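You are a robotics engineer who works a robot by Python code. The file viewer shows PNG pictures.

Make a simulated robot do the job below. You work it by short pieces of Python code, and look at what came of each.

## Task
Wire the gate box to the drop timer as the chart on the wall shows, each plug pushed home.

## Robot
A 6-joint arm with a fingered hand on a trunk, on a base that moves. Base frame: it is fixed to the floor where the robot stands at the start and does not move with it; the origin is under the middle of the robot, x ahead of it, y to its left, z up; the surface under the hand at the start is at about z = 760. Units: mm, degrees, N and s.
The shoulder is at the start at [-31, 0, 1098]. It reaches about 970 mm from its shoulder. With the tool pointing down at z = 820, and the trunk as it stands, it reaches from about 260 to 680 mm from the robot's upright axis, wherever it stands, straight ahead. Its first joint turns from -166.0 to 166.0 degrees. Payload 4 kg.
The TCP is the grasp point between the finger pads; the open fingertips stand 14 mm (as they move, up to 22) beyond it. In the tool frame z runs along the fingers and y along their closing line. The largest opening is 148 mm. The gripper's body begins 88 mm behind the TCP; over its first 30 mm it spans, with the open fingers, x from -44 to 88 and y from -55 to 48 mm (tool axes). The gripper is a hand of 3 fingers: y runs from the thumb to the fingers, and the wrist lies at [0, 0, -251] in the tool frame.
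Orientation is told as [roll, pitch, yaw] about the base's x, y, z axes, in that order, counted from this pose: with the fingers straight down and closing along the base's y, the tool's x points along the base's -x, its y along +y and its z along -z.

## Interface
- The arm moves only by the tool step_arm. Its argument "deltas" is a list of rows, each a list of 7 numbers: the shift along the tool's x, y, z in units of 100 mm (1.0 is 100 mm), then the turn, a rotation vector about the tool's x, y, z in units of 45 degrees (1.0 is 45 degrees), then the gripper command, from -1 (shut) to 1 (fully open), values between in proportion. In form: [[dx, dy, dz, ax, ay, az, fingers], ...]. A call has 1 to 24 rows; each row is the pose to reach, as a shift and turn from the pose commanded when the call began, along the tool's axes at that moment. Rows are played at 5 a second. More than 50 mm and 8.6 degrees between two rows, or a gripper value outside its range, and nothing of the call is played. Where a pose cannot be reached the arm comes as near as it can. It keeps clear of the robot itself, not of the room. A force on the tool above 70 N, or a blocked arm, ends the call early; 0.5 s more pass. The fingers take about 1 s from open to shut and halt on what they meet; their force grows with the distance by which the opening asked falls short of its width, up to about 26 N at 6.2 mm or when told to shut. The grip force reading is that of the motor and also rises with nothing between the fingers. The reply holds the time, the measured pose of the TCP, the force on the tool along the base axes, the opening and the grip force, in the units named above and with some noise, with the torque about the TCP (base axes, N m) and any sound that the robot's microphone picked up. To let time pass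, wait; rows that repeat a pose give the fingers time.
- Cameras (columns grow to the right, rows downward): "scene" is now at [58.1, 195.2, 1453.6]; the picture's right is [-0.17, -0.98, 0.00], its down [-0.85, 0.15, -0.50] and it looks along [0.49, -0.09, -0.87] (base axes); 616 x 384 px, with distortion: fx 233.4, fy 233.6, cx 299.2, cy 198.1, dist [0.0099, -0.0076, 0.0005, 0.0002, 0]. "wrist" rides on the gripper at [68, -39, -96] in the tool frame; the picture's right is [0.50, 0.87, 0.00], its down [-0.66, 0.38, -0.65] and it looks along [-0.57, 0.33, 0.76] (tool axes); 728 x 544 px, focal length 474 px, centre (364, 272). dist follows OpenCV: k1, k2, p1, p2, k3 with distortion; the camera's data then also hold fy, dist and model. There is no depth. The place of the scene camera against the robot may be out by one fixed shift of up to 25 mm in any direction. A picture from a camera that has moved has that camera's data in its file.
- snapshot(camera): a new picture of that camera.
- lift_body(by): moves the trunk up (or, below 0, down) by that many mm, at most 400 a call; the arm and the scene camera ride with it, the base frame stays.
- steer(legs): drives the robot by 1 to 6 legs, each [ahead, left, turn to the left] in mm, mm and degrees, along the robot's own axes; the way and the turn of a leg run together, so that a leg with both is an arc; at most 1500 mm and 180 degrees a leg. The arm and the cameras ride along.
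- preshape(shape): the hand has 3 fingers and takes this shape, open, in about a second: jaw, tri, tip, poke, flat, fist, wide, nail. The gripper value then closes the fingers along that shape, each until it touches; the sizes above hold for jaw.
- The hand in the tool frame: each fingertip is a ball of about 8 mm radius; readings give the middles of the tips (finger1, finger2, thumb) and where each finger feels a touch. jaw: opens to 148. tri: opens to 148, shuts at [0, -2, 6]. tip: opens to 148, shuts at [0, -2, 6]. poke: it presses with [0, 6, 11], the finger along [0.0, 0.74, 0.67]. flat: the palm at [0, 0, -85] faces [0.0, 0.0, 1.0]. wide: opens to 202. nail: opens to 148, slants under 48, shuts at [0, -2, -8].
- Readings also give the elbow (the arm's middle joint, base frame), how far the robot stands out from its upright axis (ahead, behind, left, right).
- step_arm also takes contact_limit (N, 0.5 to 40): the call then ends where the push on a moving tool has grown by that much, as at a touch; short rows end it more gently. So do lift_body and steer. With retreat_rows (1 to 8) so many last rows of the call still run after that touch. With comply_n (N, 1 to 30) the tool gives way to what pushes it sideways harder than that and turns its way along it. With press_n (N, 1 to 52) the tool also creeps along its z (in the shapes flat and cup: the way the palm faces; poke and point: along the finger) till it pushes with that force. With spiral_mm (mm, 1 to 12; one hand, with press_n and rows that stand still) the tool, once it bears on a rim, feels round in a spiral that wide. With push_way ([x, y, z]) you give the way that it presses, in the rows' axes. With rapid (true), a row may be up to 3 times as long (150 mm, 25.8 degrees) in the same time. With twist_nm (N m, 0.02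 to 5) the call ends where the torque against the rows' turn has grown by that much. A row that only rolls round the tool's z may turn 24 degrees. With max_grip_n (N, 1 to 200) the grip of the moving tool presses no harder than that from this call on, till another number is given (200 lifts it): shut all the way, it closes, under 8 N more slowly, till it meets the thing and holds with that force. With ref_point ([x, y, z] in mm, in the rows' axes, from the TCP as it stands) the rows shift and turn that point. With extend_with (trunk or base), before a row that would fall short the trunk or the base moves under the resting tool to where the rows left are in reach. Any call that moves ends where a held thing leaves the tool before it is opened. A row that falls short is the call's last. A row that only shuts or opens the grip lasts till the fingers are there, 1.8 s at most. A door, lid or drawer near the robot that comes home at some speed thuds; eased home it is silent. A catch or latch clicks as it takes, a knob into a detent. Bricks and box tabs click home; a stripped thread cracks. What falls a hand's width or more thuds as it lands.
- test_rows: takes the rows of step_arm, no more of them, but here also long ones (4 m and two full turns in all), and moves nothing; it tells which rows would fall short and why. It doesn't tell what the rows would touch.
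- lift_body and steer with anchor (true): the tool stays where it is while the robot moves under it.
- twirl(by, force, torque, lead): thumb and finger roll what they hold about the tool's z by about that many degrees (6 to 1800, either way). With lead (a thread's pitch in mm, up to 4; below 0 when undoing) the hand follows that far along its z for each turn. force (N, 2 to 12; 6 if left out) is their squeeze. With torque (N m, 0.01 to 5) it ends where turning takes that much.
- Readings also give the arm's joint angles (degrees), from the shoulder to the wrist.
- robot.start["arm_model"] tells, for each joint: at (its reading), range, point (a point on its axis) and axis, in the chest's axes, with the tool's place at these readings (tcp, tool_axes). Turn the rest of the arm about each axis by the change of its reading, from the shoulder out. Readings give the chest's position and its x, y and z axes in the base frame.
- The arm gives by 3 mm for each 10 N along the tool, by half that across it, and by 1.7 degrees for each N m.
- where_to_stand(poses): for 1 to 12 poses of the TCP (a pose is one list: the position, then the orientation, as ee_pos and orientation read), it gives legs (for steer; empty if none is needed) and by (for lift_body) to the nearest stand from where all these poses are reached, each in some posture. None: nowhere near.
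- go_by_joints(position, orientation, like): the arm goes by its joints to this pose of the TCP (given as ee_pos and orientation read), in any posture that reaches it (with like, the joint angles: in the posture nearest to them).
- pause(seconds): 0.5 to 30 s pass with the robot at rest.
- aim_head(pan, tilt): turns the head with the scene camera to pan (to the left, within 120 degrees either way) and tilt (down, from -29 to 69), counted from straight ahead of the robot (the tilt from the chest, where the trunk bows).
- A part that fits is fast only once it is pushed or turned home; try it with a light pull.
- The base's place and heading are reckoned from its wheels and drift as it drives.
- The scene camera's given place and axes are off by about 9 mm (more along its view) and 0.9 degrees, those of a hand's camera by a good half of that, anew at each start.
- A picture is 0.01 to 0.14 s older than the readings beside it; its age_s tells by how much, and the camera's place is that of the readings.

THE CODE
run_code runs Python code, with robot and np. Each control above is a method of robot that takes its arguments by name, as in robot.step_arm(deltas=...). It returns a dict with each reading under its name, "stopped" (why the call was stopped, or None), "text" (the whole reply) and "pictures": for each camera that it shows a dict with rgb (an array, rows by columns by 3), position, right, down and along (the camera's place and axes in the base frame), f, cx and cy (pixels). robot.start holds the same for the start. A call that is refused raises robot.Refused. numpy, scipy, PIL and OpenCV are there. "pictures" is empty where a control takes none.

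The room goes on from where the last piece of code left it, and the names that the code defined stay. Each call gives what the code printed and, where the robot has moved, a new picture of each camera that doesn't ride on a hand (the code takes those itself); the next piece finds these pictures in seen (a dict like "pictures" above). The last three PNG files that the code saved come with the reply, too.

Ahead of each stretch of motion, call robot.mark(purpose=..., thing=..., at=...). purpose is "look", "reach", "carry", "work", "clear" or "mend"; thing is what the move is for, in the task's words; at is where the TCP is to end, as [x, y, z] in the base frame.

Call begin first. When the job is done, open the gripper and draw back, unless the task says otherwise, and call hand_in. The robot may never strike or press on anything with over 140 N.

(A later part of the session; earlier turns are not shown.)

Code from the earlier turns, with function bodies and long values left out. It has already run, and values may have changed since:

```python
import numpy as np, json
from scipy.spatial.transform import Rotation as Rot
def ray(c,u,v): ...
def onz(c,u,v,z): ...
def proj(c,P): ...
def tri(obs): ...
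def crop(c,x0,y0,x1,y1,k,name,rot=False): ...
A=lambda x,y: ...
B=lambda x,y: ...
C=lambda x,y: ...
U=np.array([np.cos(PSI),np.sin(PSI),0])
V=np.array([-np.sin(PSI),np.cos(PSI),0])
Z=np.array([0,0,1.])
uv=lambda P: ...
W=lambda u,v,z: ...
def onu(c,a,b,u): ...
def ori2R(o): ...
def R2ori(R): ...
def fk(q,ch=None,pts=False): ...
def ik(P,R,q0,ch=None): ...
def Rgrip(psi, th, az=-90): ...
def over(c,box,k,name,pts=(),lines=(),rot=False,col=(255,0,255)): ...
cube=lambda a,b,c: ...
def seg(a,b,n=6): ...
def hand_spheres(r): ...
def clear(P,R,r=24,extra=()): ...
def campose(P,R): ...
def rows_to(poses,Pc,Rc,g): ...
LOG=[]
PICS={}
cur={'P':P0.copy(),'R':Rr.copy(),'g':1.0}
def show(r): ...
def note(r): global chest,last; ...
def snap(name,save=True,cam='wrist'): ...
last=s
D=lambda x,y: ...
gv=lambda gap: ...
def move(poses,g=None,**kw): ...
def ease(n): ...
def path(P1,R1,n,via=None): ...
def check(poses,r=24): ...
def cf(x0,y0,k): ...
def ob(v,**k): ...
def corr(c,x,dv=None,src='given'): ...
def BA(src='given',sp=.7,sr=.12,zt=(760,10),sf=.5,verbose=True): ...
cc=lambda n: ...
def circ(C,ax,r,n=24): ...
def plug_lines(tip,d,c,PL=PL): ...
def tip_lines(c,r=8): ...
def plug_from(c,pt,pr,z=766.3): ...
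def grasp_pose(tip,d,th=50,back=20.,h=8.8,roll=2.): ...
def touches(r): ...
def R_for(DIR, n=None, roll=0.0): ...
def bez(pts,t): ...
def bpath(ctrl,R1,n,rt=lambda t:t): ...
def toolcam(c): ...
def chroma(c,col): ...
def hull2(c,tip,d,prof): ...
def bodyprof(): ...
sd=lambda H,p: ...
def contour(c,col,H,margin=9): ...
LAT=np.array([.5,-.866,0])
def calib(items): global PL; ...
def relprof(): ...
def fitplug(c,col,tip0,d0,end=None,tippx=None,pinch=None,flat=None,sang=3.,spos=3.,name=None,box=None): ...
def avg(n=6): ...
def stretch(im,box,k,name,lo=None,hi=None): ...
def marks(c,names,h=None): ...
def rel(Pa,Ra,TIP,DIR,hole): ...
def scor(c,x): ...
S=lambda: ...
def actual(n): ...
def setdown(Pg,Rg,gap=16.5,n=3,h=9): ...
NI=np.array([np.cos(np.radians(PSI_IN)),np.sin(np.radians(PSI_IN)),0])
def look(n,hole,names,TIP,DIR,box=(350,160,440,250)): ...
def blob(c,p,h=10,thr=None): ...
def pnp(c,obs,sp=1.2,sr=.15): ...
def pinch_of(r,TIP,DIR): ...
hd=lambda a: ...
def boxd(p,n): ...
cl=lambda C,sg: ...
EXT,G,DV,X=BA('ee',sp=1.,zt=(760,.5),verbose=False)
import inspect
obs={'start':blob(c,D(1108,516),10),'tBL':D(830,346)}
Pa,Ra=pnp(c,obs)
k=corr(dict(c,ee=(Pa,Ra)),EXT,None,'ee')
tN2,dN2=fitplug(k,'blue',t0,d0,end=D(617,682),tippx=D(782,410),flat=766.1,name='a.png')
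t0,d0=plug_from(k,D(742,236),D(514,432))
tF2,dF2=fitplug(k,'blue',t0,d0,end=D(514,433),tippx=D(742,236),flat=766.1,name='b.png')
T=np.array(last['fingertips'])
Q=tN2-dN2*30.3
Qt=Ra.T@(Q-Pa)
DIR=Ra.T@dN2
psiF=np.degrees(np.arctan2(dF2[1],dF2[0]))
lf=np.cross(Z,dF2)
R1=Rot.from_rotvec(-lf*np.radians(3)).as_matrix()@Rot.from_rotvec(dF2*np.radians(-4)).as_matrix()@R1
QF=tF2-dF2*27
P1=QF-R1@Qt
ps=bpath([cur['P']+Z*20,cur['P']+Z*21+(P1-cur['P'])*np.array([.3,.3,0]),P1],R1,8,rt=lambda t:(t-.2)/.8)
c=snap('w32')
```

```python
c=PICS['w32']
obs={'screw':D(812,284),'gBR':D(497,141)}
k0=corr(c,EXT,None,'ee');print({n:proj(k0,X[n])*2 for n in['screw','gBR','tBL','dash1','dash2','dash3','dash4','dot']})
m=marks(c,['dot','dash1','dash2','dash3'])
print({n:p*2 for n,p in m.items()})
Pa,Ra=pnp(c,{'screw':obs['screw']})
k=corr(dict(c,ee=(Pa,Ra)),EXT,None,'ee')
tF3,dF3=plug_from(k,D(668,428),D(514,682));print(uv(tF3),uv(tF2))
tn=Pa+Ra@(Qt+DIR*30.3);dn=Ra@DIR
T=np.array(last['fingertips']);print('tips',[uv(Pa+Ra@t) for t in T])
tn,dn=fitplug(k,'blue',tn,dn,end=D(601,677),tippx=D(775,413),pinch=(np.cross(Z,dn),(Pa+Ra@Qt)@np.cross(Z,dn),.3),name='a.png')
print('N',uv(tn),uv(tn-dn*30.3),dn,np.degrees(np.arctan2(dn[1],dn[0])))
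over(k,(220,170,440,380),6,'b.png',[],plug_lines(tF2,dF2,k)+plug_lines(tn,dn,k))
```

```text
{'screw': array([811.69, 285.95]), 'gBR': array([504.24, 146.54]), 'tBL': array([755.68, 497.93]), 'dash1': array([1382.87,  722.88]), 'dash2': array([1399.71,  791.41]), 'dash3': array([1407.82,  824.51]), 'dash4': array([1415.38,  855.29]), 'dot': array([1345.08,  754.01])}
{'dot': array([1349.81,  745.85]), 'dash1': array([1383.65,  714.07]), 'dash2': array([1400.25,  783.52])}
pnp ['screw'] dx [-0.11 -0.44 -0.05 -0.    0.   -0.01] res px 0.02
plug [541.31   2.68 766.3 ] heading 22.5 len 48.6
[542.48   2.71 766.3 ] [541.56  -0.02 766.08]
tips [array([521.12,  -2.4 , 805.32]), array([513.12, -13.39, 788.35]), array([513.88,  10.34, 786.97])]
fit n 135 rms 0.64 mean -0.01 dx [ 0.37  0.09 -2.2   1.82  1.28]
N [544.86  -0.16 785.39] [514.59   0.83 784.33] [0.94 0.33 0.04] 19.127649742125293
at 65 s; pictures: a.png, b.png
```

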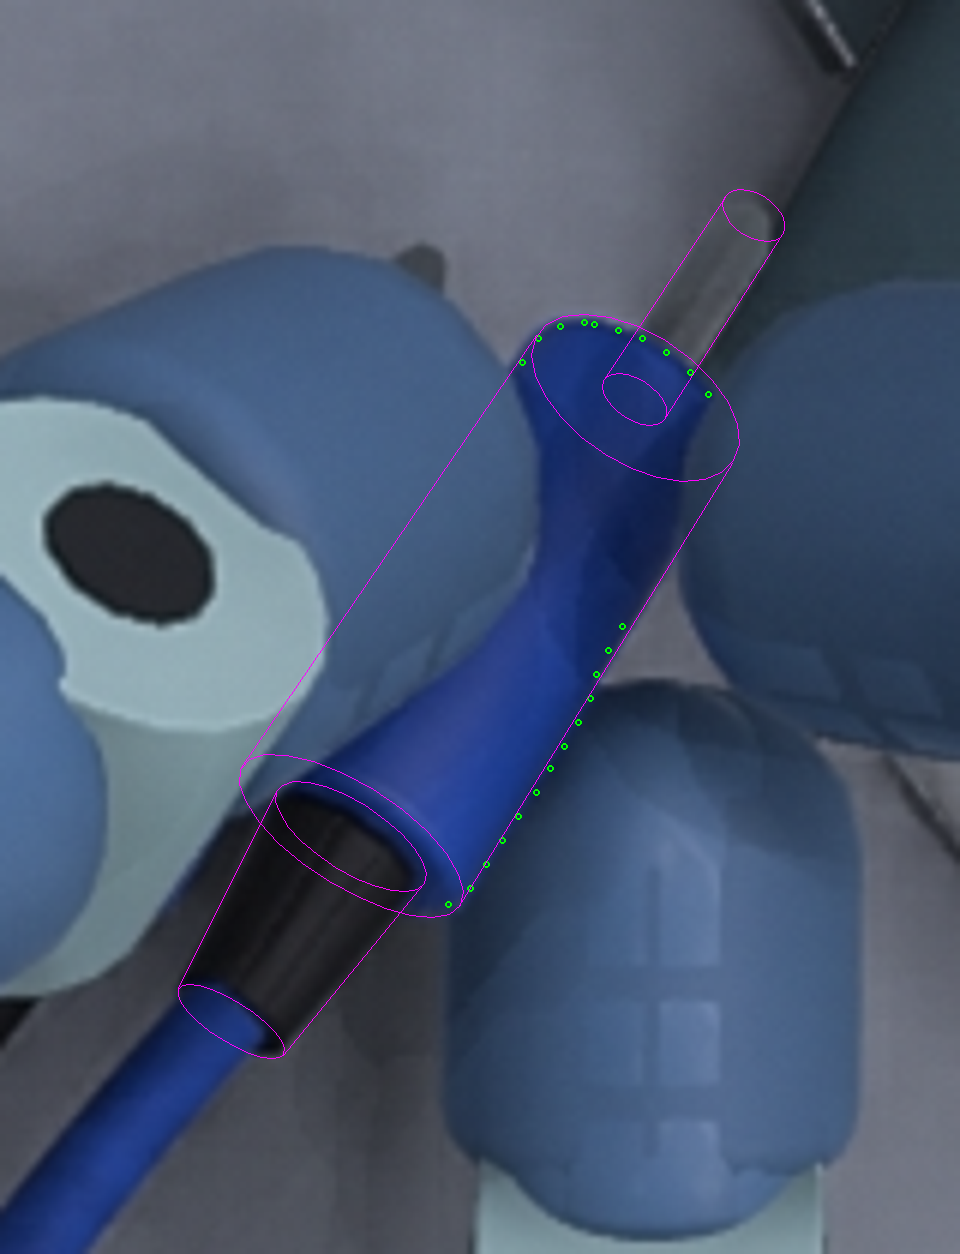

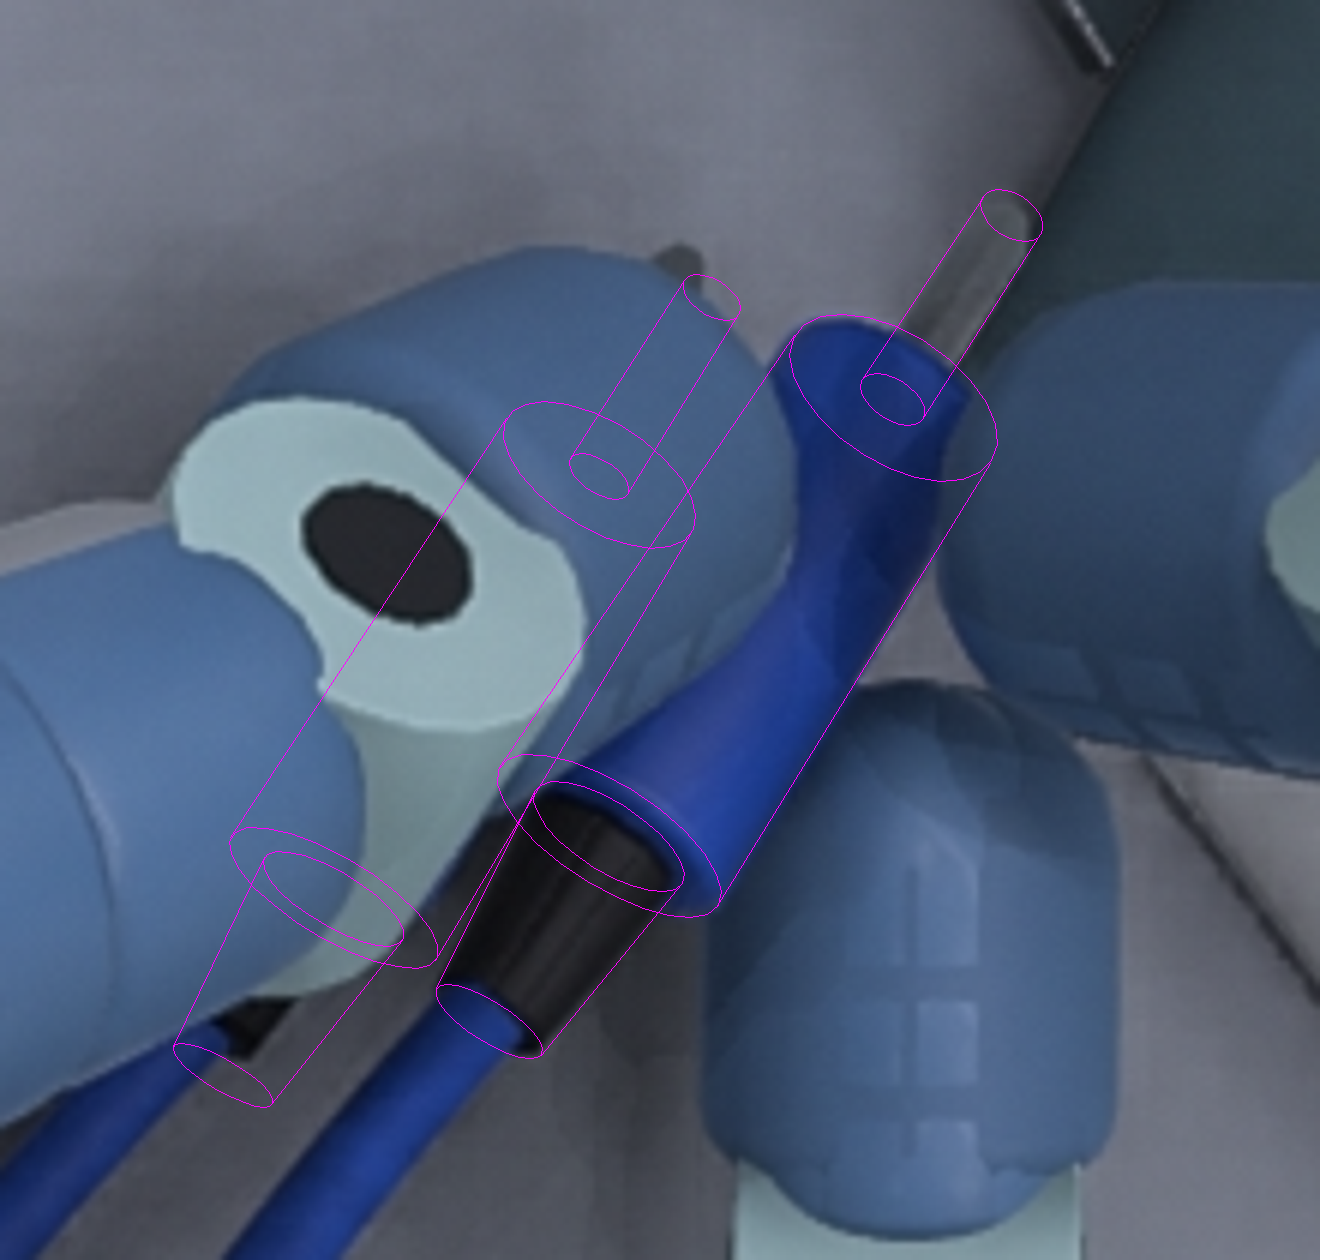

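```python
Q0=cur['P']+cur['R']@Qt;R0=cur['R'].copy();ps=[]
for i,dz in enumerate([3,6,8.5,11,13,15,16.5]):
    R=Rot.from_rotvec(-lf*np.radians(3.5*min(1,(i+1)/6))).as_matrix()@R0
    ps.append((Q0+V*1.3*min(1,(i+1)/2)-Z*dz-R@Qt,R))
robot.mark(purpose='work',thing='seat the blue plug between the three fingers',at=ps[-1][0].round(1).tolist())
r=move(ps,contact_limit=9)
def tipsw(r=None):
    r=last if r is None else r
    P=np.array(r['ee_pos']);R=ori2R(r['orientation']);T=np.array(r['fingertips'])
    print('th',np.degrees(np.arccos(-R[2,2])).round(1),'tips',[uv(P+R@t).round(1) for t in T],'r',np.hypot(T[:,0],T[:,1]))
    for k_,t in enumerate(r.get('touch',[])):
        if t is not None and not isinstance(t,str):
            d=R@(np.array(t)-T[k_]);print('  touch',['f1','f2','th'][k_],np.array([d@U,d@V,d[2]]).round(1))
tipsw();c=snap('w33')
```

```text
t 66.4 stop None | uvz [510.76  -1.01 782.  ] ori [45.7, 52.3, -106.8] F [-0.63  0.88  5.1 ] M [ 0.01 -0.   -0.01] gap 13.8 ff 3.0
   tips [[11.5, 6.0, 5.3], [-10.1, 7.1, 5.7], [0.5, -13.0, 4.3]] q [-17.6, 54.7, 0.0, 129.3, -2.2, -77.1, 57.7] chest [-61.6, -1.0, 1103.0]
   >> touch: [[6.0, 2.6, 8.2], [-5.9, 3.7, 4.3], [-4.4, -10.2, 6.4]]
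   >> joints allow a turn about the tool's z of: [110.0, -230.0]
th 44.1 tips [array([499.9,  -9.5, 779.6]), array([513.3,   4.3, 769.8]), array([520.8,  -9.2, 786.4])] r [12.97 12.35 13.01]
  touch f1 [ 6.6  0.2 -2.5]
  touch f2 [-0.5 -3.   4.6]
  touch th [ 1.6  2.8 -5.1]
at 67 s; pictures: scene, w33.png
```

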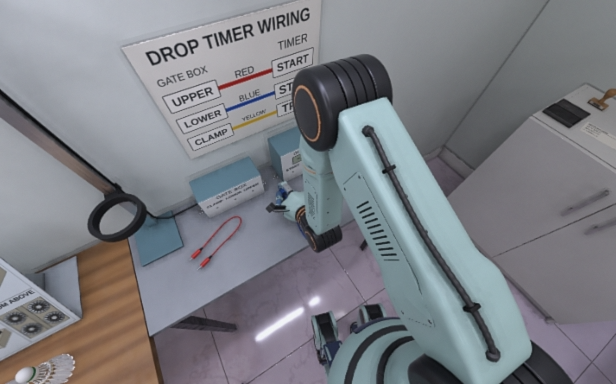

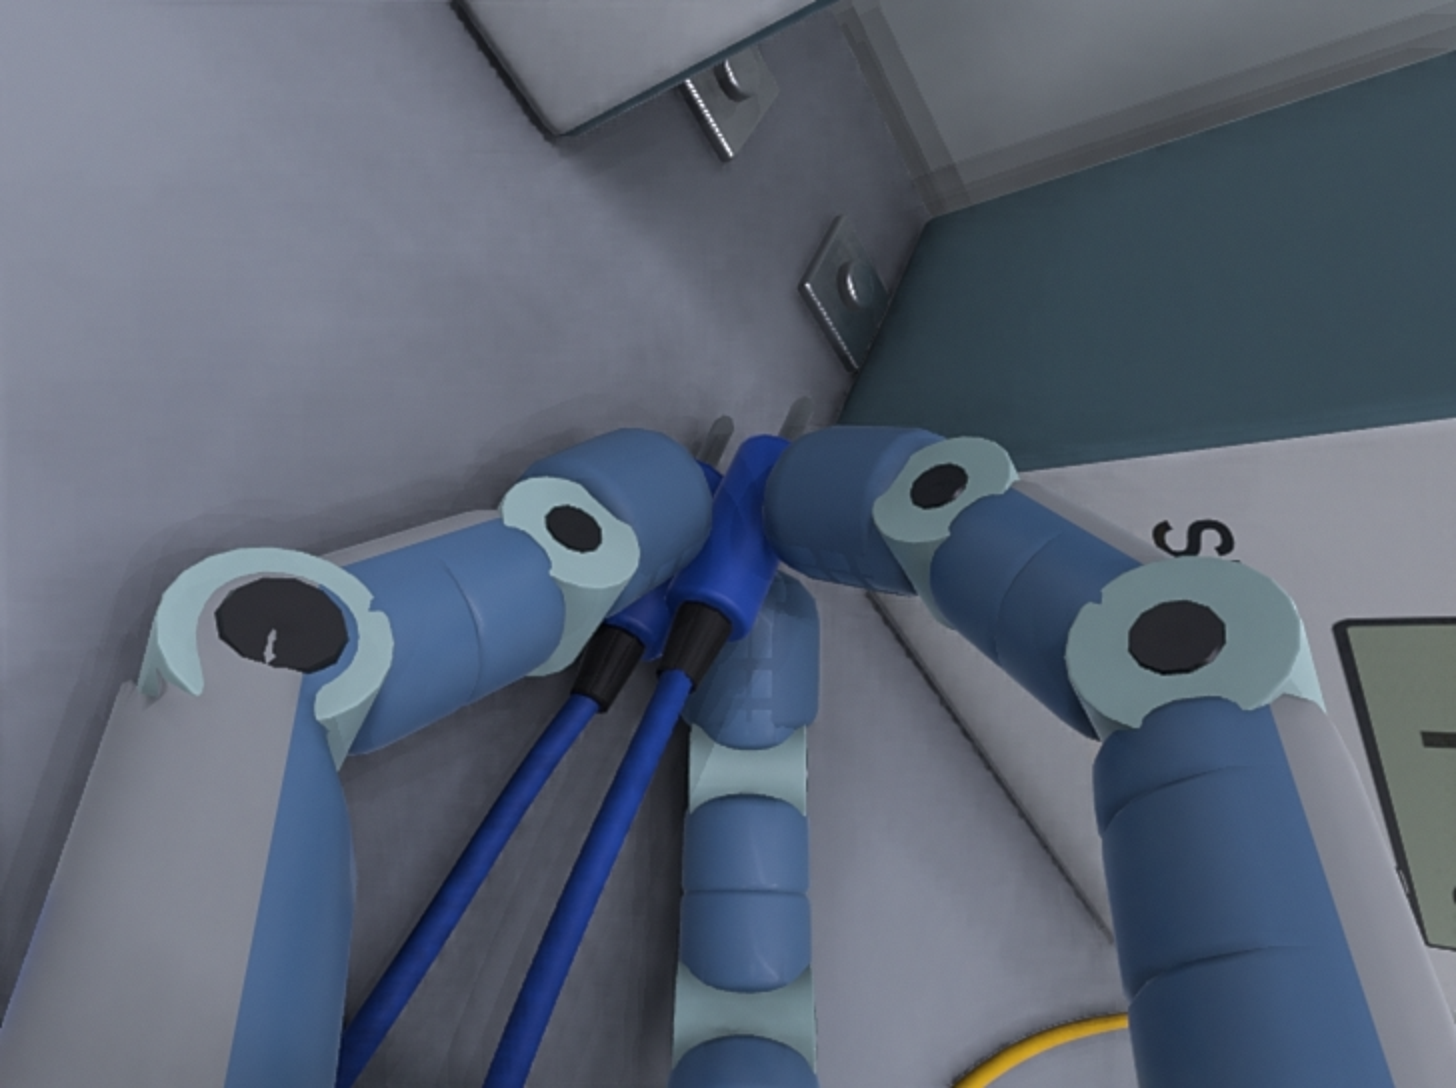

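```python
R0=np.diag([-1.,1,-1])
tipsw();c=snap('w33',save=False);print(cur['R']-ori2R(last['orientation']))
gl=set()
for n,f in list(globals().items()):
    if inspect.isfunction(f):
        def names(co):
            s=set(co.co_names)
            for k_ in co.co_consts:
                if inspect.iscode(k_): s|=names(k_)
            return s
        gl|={x for x in names(f.__code__) if x in globals() and not callable(globals()[x]) and not inspect.ismodule(globals()[x])}
print(sorted(gl))
```

```text
th 64.7 tips [array([521.1,  -0.7, 791.5]), array([513.6, -12.1, 774.7]), array([512.2,  10.6, 774.9])] r [12.97 12.35 13.01]
  touch f1 [-0.1  0.3 -7.1]
  touch f2 [-0.4  5.   2.4]
  touch th [ 0.6 -4.8 -3.5]
[[ 0. -0. -0.]
 [ 0. -0. -0.]
 [-0.  0. -0.]]
['AM', 'BOX', 'DV', 'EXT', 'E_T', 'LI', 'LOG', 'MID', 'NI', 'OBS', 'ONT', 'PANEL_G', 'PANEL_T', 'PC', 'PICS', 'PL', 'R0', 'RC', 'SAME', 'SX', 'T', 'U', 'V', 'VERT', 'X', 'Z', 'ZT', 'chest', 'cp', 'cur', 'last', 'robot', 'seen', 'w0']
at 67 s; pictures: none, as the robot has not moved
```

```python
Qc=np.array([-2.2,-1.3,5.5])
R1=Rgrip(20.95,76,30);P1=X['stop']-NI*43-R1@Qc
cur['P']=cur['P']+Z*1.2
Pc=cur['P'].copy()
ps=[(Pc,cur['R'])]*3+bpath([Pc+Z*26,Pc+Z*26-U*8,P1+V*50+Z*6,P1],R1,13,rt=lambda t:t/.45)
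for p,R in ps: print(uv(p+R@Qc),round(np.degrees(np.arccos(-R[2,2])),1))
robot.mark(purpose='carry',thing='blue plug to the STOP socket',at=P1.round(1).tolist())
r=move(ps,g=-1,max_grip_n=10);tipsw();c=snap('w34')
```

```text
[515.66  -1.26 774.87] 64.6
[515.66  -1.26 774.87] 64.6
[515.66  -1.26 774.87] 64.6
[515.65  -1.3  779.68] 65.8
[515.38  -1.63 784.78] 67.4
[514.78  -2.86 789.65] 69.3
[513.87  -5.87 793.83] 71.4
[512.78 -11.63 797.06] 73.6
[511.65 -20.83 799.26] 76.0
[510.52 -33.61 800.32] 76.0
[509.66 -49.31 800.58] 76.0
[509.11 -66.64 800.25] 76.0
[508.82 -83.95 799.49] 76.0
[508.7  -99.72 798.48] 76.0
[ 508.68 -112.86  797.36] 76.0
[ 508.67 -122.9   796.28] 76.0
t 70.7 stop None | uvz [ 504.78 -121.79  800.5 ] ori [63.1, 57.2, -92.0] F [0.55 0.32 0.1 ] M [ 0.04 -0.01  0.  ] gap 12.6 ff 6.6
   tips [[9.2, 4.4, 5.3], [-9.5, 8.2, 4.7], [0.5, -13.0, 4.3]] q [3.4, 58.6, 0.0, 125.7, -23.9, -88.1, 55.2] chest [-61.2, -1.1, 1103.0]
   >> touch: [[3.9, 3.0, 6.6], [-5.2, 4.0, 4.1], [-2.2, -6.0, 4.2]]
   >> joints allow a turn about the tool's z of: [110.0, -220.0]
th 75.8 tips [array([ 512.4, -121. ,  809.1]), array([ 508.3, -133.6,  795.3]), array([ 507.5, -110.3,  793.6])] r [10.2  12.55 13.01]
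  touch f1 [-0.  -1.4 -5.4]
  touch f2 [-0.2  5.8  1.7]
  touch th [ 0.2 -7.4  1.1]
at 71 s; pictures: scene, w34.png
```

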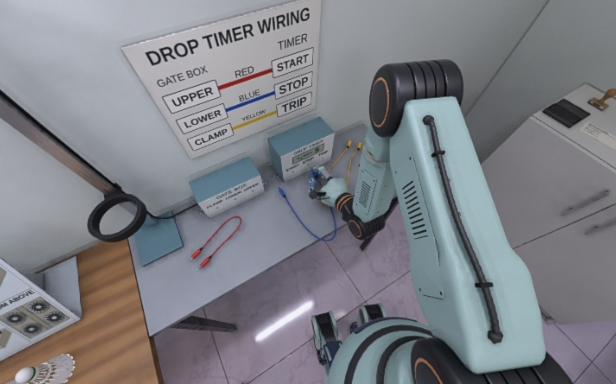

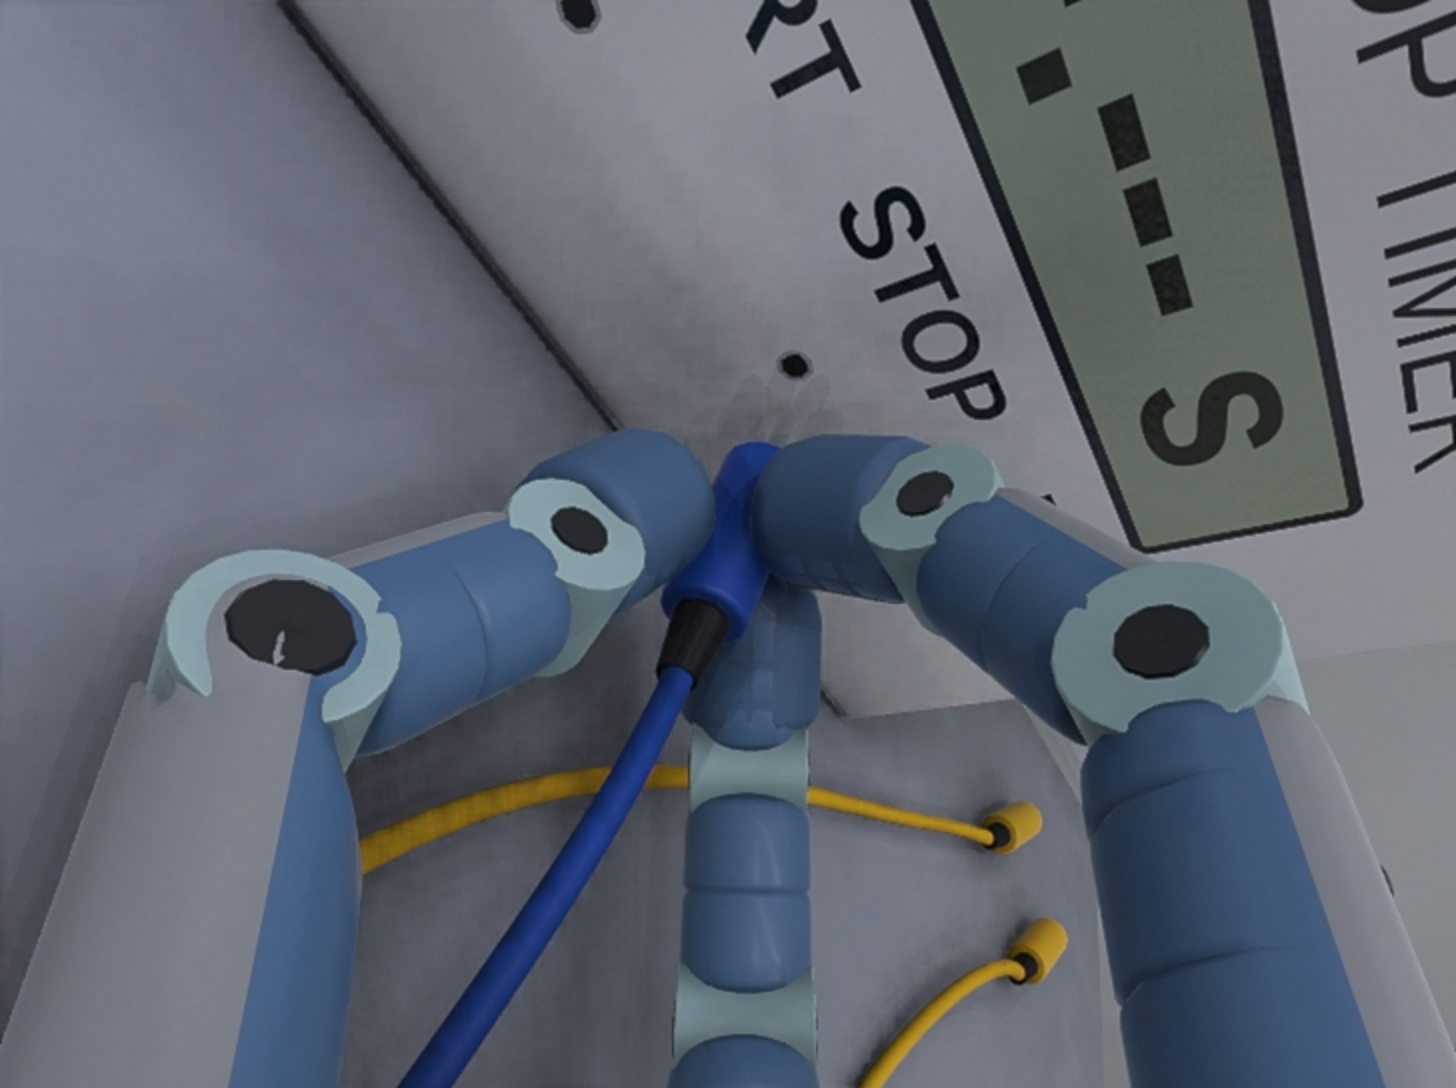

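```python
c=PICS['w33'];Pa,Ra=pnp(c,{'screw':D(854,286)})
k=corr(dict(c,ee=(Pa,Ra)),EXT,None,'ee')
tF3,dF3=plug_from(k,D(724,420),D(590,700));print('F',uv(tF3))
t0,d0=plug_from(k,D(801,402),D(677,677),z=778.2)
tn,dn=fitplug(k,'blue',t0,d0,end=D(677,677),tippx=D(801,402),flat=778.1,name='b.png')
TIP=Ra.T@(tn-Pa);DIR=Ra.T@dn;print('w33',uv(tn),dn,TIP,DIR,'axis at pinch',TIP-DIR*30)
c=PICS['w34'];im=avg(8);stretch(im,(350,160,440,250),12,'a.png',60,140)
m=marks(c,['stop','dot','dash2','dash3','dash4']);Pa,Ra=pnp(c,m)
k=corr(dict(c,ee=(Pa,Ra)),EXT,None,'ee')
rel(Pa,Ra,TIP,DIR,'stop')
over(k,(300,160,440,370),6,'c.png',[X['stop']],plug_lines(Pa+Ra@TIP,Ra@DIR,k))
```

```text
pnp ['screw'] dx [ 0.04  1.72 -0.38  0.01  0.01  0.04] res px 0.07
plug [541.32   5.11 766.3 ] heading 24.0 len 49.1
F [542.28   5.16 766.3 ]
plug [544.62   3.13 778.2 ] heading 22.8 len 48.0
fit n 177 rms 0.66 mean 0.08 dx [ 0.6  -0.31 -0.1   1.4   0.23]
w33 [546.6    1.88 778.08] [ 0.93  0.36 -0.  ] [11.01  4.55 33.32] [0.38 0.2  0.9 ] axis at pinch [-0.3  -1.45  6.19]
pnp ['stop', 'dot', 'dash2', 'dash3', 'dash4'] dx [-1.96 -1.55 -1.07  0.03  0.03 -0.01] res px 0.16
tip-hole (along,left,up) [-14.08   1.98   6.43] yaw 0.9 pitch 11.0
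at 71 s; pictures: b.png, a.png, c.png
```

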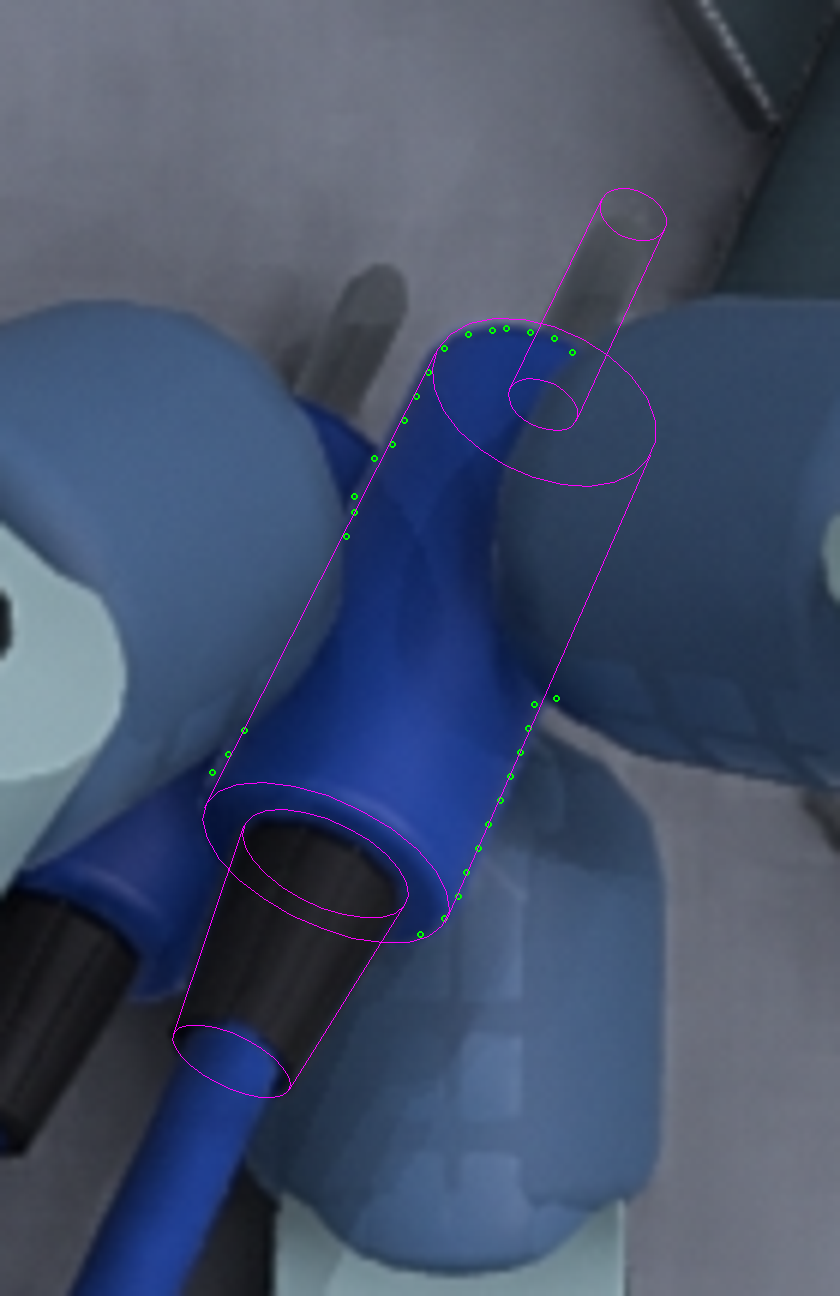

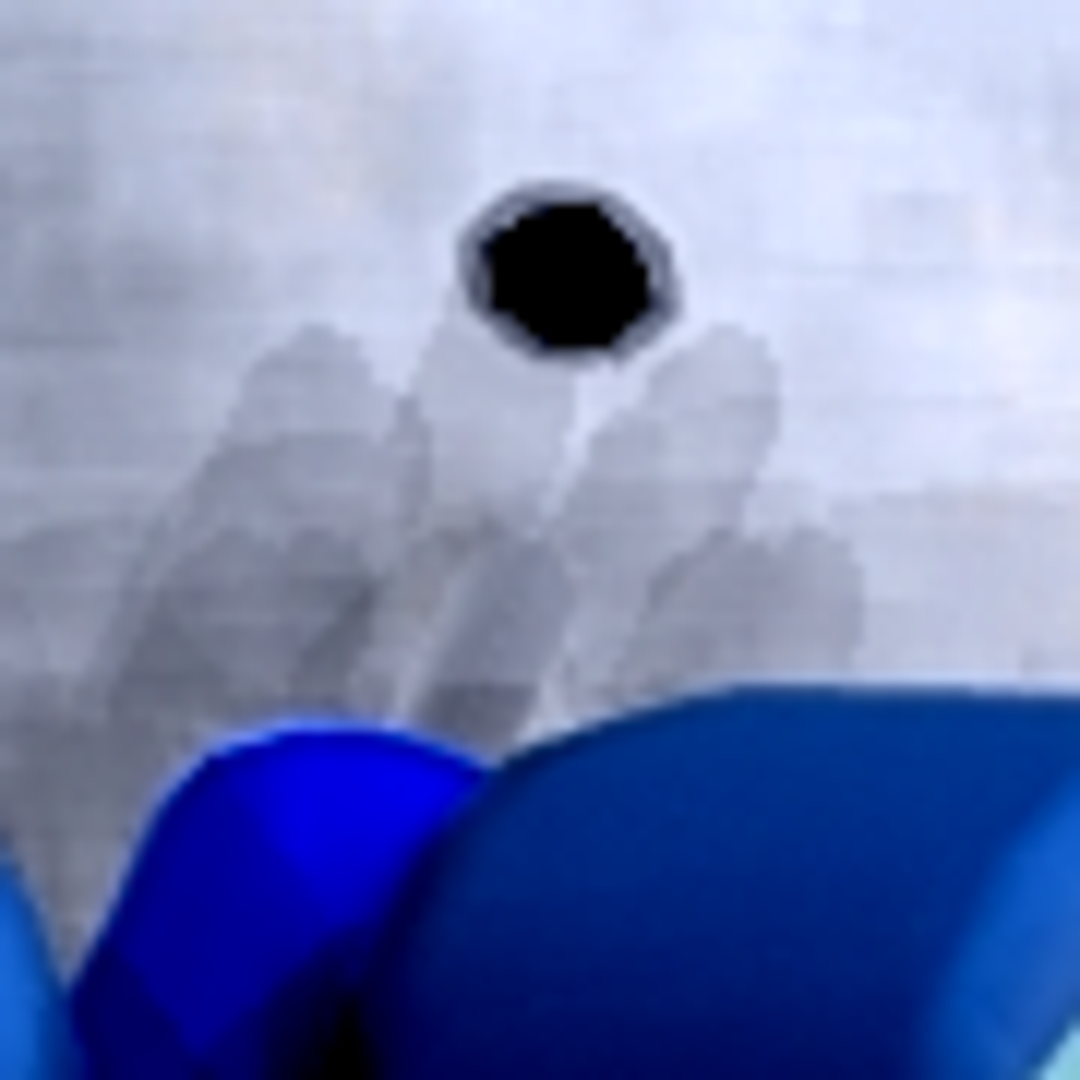

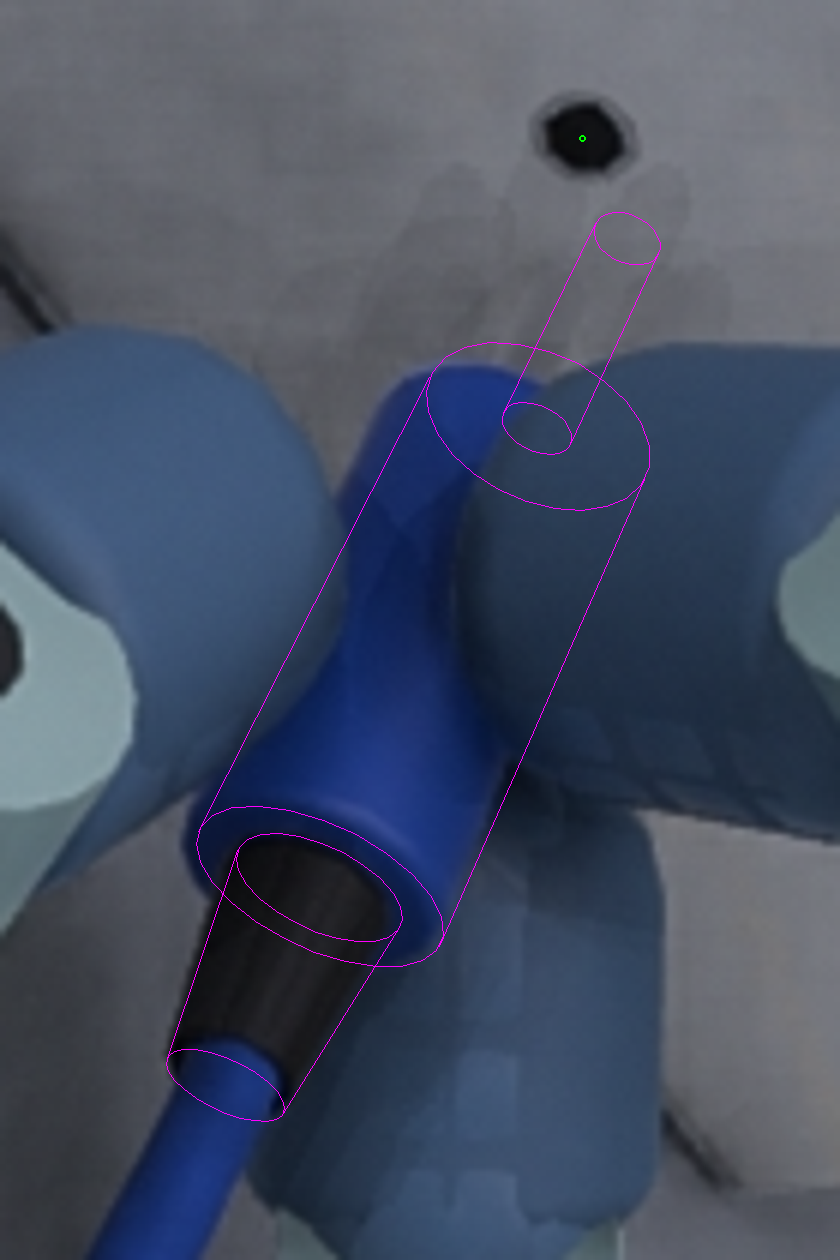

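```python
e=cf(350,160,12);e2=cf(300,160,6)
kt=toolcam(dict(c,rgb=np.clip(im,0,255).astype(np.uint8)))
for lat0,sg in((1.2,.7),(1.2,5)):
    TIP1,DIR1=fitplug(kt,'blue',TIP+np.array([-3,-1.5,0]),DIR+np.array([-.08,-.04,.03]),end=e2(228,1072),tippx=e(520,548),pinch=(LAT,lat0,sg),sang=8,name='a.png')
    DIR1/=np.linalg.norm(DIR1);print(TIP1,DIR1,pinch_of(last,TIP1,DIR1));rel(Pa,Ra,TIP1,DIR1,'stop')
```

```text
fit n 152 rms 0.41 mean 0.04 dx [-0.09 -0.38  0.97 -1.7  -1.37]
[ 7.37  3.77 34.48] [0.28 0.19 0.94] (array([-1.78, -2.58,  3.73]), np.float64(32.70284628867779))
tip-hole (along,left,up) [-13.82   0.85   2.71] yaw -1.5 pitch 5.6
fit n 152 rms 0.41 mean 0.02 dx [ 0.05 -0.46  0.82 -1.72 -1.58]
[ 7.39  3.73 34.35] [0.28 0.2  0.94] (array([-1.62, -2.63,  3.7 ]), np.float64(32.569345570342975))
tip-hole (along,left,up) [-13.95   0.89   2.74] yaw -1.7 pitch 5.5
at 71 s; pictures: a.png
```

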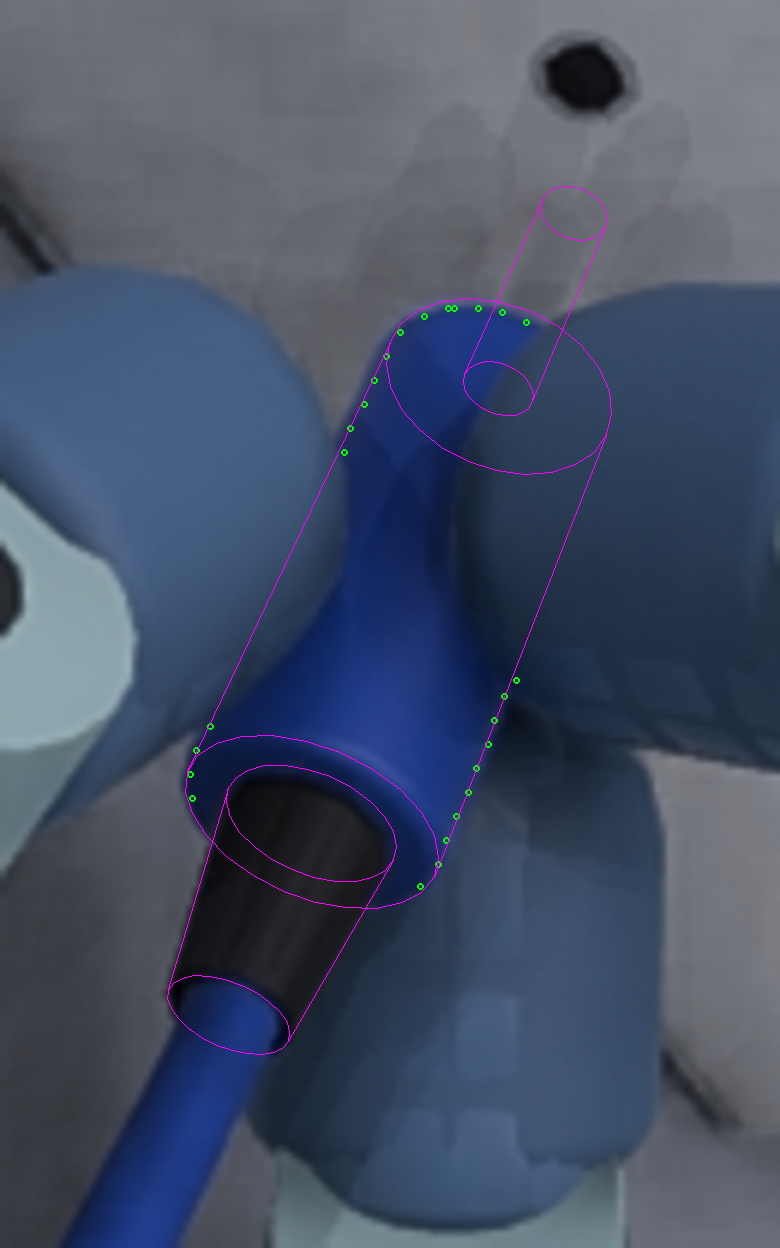

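```python
TIP,DIR=TIP1,DIR1
cur.update(P=Pa,R=Ra)
Ri=R_for(DIR);print('th',np.degrees(np.arccos(-Ri[2,2])))
at=lambda s,hole,R=None:X[hole]+NI*s-(Ri if R is None else R)@TIP
robot.mark(purpose='carry',thing='blue plug into the STOP socket',at=at(13.3,'stop').round(1).tolist())
r=move(path(at(-3,'stop'),Ri,4));tipsw()
Pa,Ra=look('w35','stop',['dot','dash2','dash3','dash4','start'],TIP,DIR)
stretch(avg(6),(360,170,430,240),14,'a.png',30,140)
```

```text
th 70.3045679745659
t 71.8 stop None | uvz [ 515.07 -123.17  801.2 ] ori [54.2, 55.0, -97.5] F [-0.27 -0.43 -0.1 ] M [-0.02 -0.02  0.02] gap 12.6 ff 7.3
   tips [[9.0, 4.8, 3.7], [-9.5, 8.2, 4.7], [0.5, -13.0, 4.3]] q [3.6, 54.4, 0.0, 125.0, -25.8, -78.1, 57.2] chest [-61.4, -0.9, 1102.9]
   >> touch: [[3.3, 3.4, 6.2], [-6.1, 3.7, 4.2], [-1.2, -7.8, 3.6]]
   >> joints allow a turn about the tool's z of: [110.0, -230.0]
th 70.4 tips [array([ 522. , -122.6,  809.6]), array([ 518.5, -134.9,  795.7]), array([ 516.7, -111.5,  794.1])] r [10.2  12.55 13.01]
  touch f1 [ 0.5 -1.6 -6.2]
  touch f2 [-0.4  5.6  0.9]
  touch th [-0.1 -5.4  1.3]
pnp ['dot', 'dash2', 'dash3', 'dash4'] dx [-0.62 -1.25 -0.47  0.06  0.01 -0.03] res px 0.12
tip-hole (along,left,up) [-2.54  0.49  0.74] yaw 0.2 pitch 0.1
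at 72 s; pictures: scene, c.png, a.png
```

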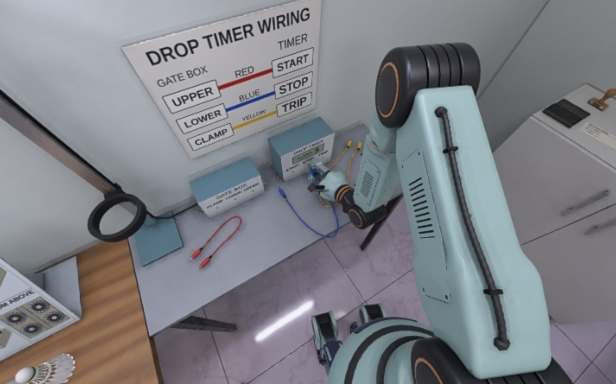

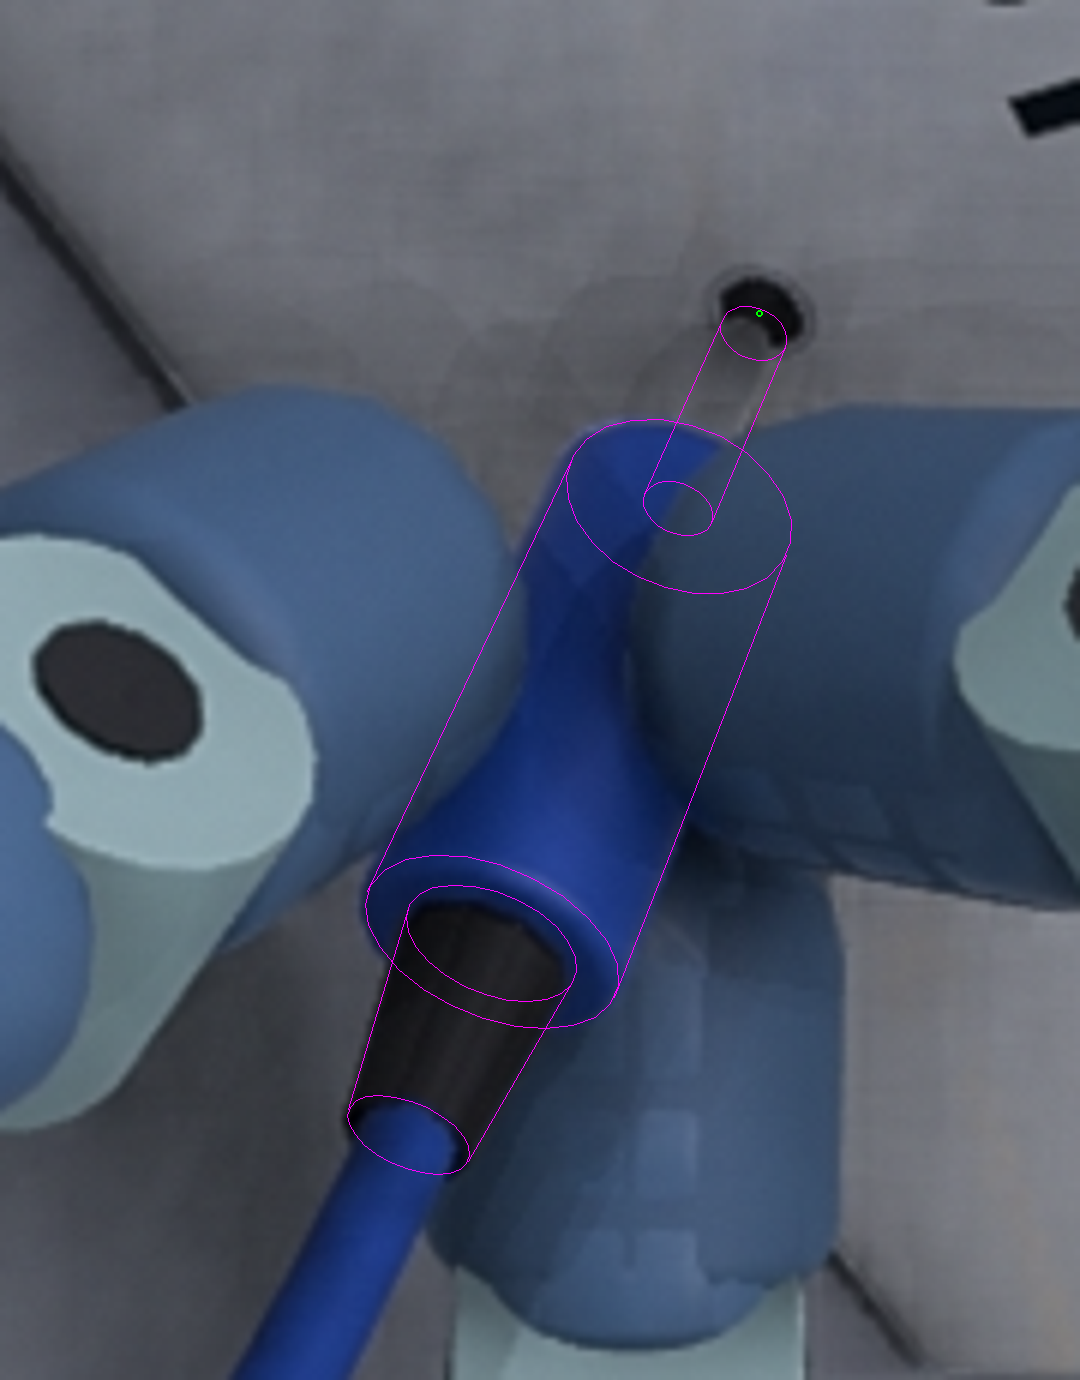

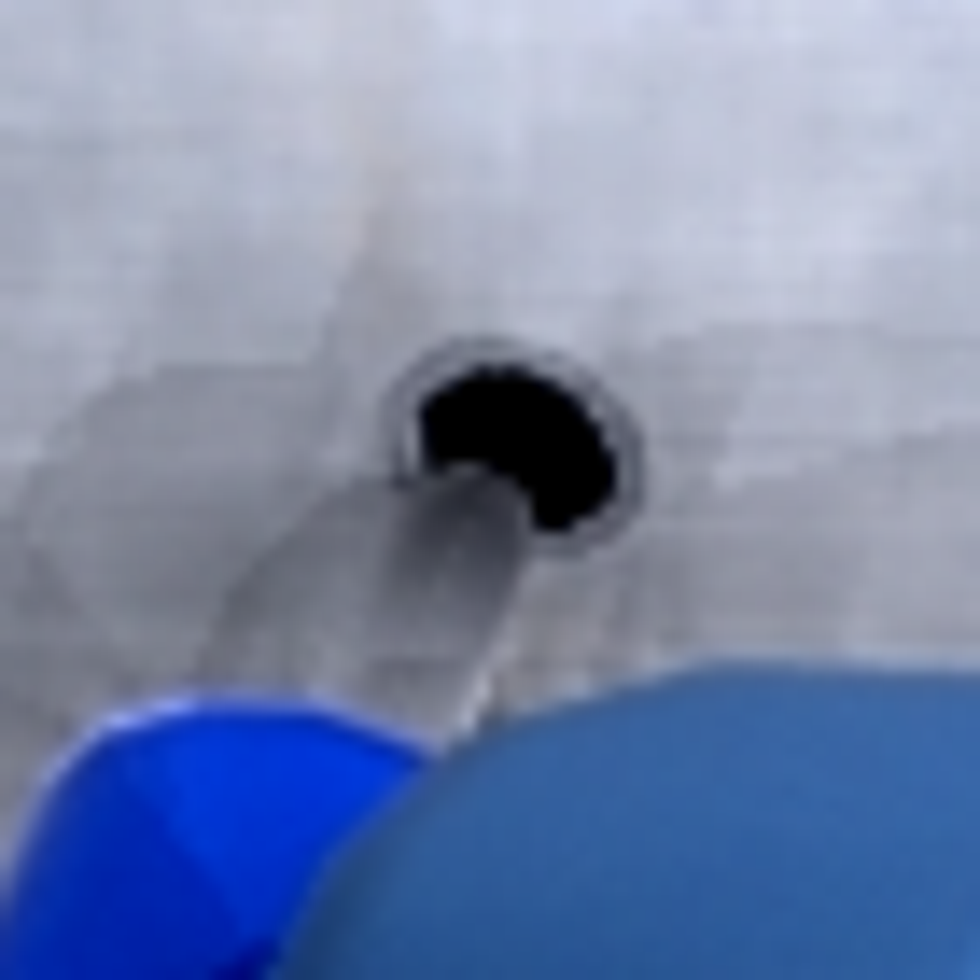

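```python
cur.update(P=Pa,R=Ra)
robot.mark(purpose='work',thing='push the blue plug home in STOP',at=at(13.3,'stop').round(1).tolist())
ps=[(at(s_,'stop')+Z*.5,Ri) for s_ in(-1,.5,2,3.5,5.5,8,10.5,13,15)]
r=move(ps,contact_limit=3);tipsw();print('F along',np.array(r['contact_force'])@NI)
Pa,Ra=look('w36','stop',['dot','dash2','dash3','dash4'],TIP,DIR)
stretch(avg(6),(360,170,430,240),14,'a.png',30,140)
```

```text
t 73.3 stop stopped in row 5: the force on the tool changed by as much as was asked; the commanded pose now lies on the row's line, as far along as the tool got | uvz [ 519.44 -121.84  800.8 ] ori [54.3, 55.2, -97.4] F [0.17 0.15 0.7 ] M [-0.02 -0.06 -0.03] gap 13.6 ff 9.9
   tips [[9.0, 4.8, 3.7], [-9.0, 8.2, 5.6], [0.5, -13.0, 4.3]] q [3.4, 54.5, 0.0, 124.4, -25.7, -77.7, 57.5] chest [-61.3, -0.9, 1102.9]
   >> touch: [[4.8, 2.7, 7.9], [-5.4, 3.0, 4.1], [-1.1, -7.5, 3.5]]
   >> joints allow a turn about the tool's z of: [110.0, -230.0]
   >> stopped in row 5: the force on the tool changed by as much as was asked; the commanded pose now lies on the row's line, as far along as the tool got
th 70.5 tips [array([ 526.3, -121.3,  809.2]), array([ 523.9, -133.2,  795.3]), array([ 521.1, -110.2,  793.8])] r [10.2  12.18 13.01]
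  touch f1 [ 2.4 -0.1 -5.8]
  touch f2 [-1.5  6.2  1. ]
  touch th [-0.1 -5.6  1.5]
F along 0.16489990271662874
pnp ['dot', 'dash2', 'dash3', 'dash4'] dx [-0.4  -2.33 -0.23  0.02 -0.01 -0.02] res px 0.06
tip-hole (along,left,up) [1.65 0.76 0.66] yaw 0.2 pitch 0.3
at 73 s; pictures: scene, c.png, a.png
```

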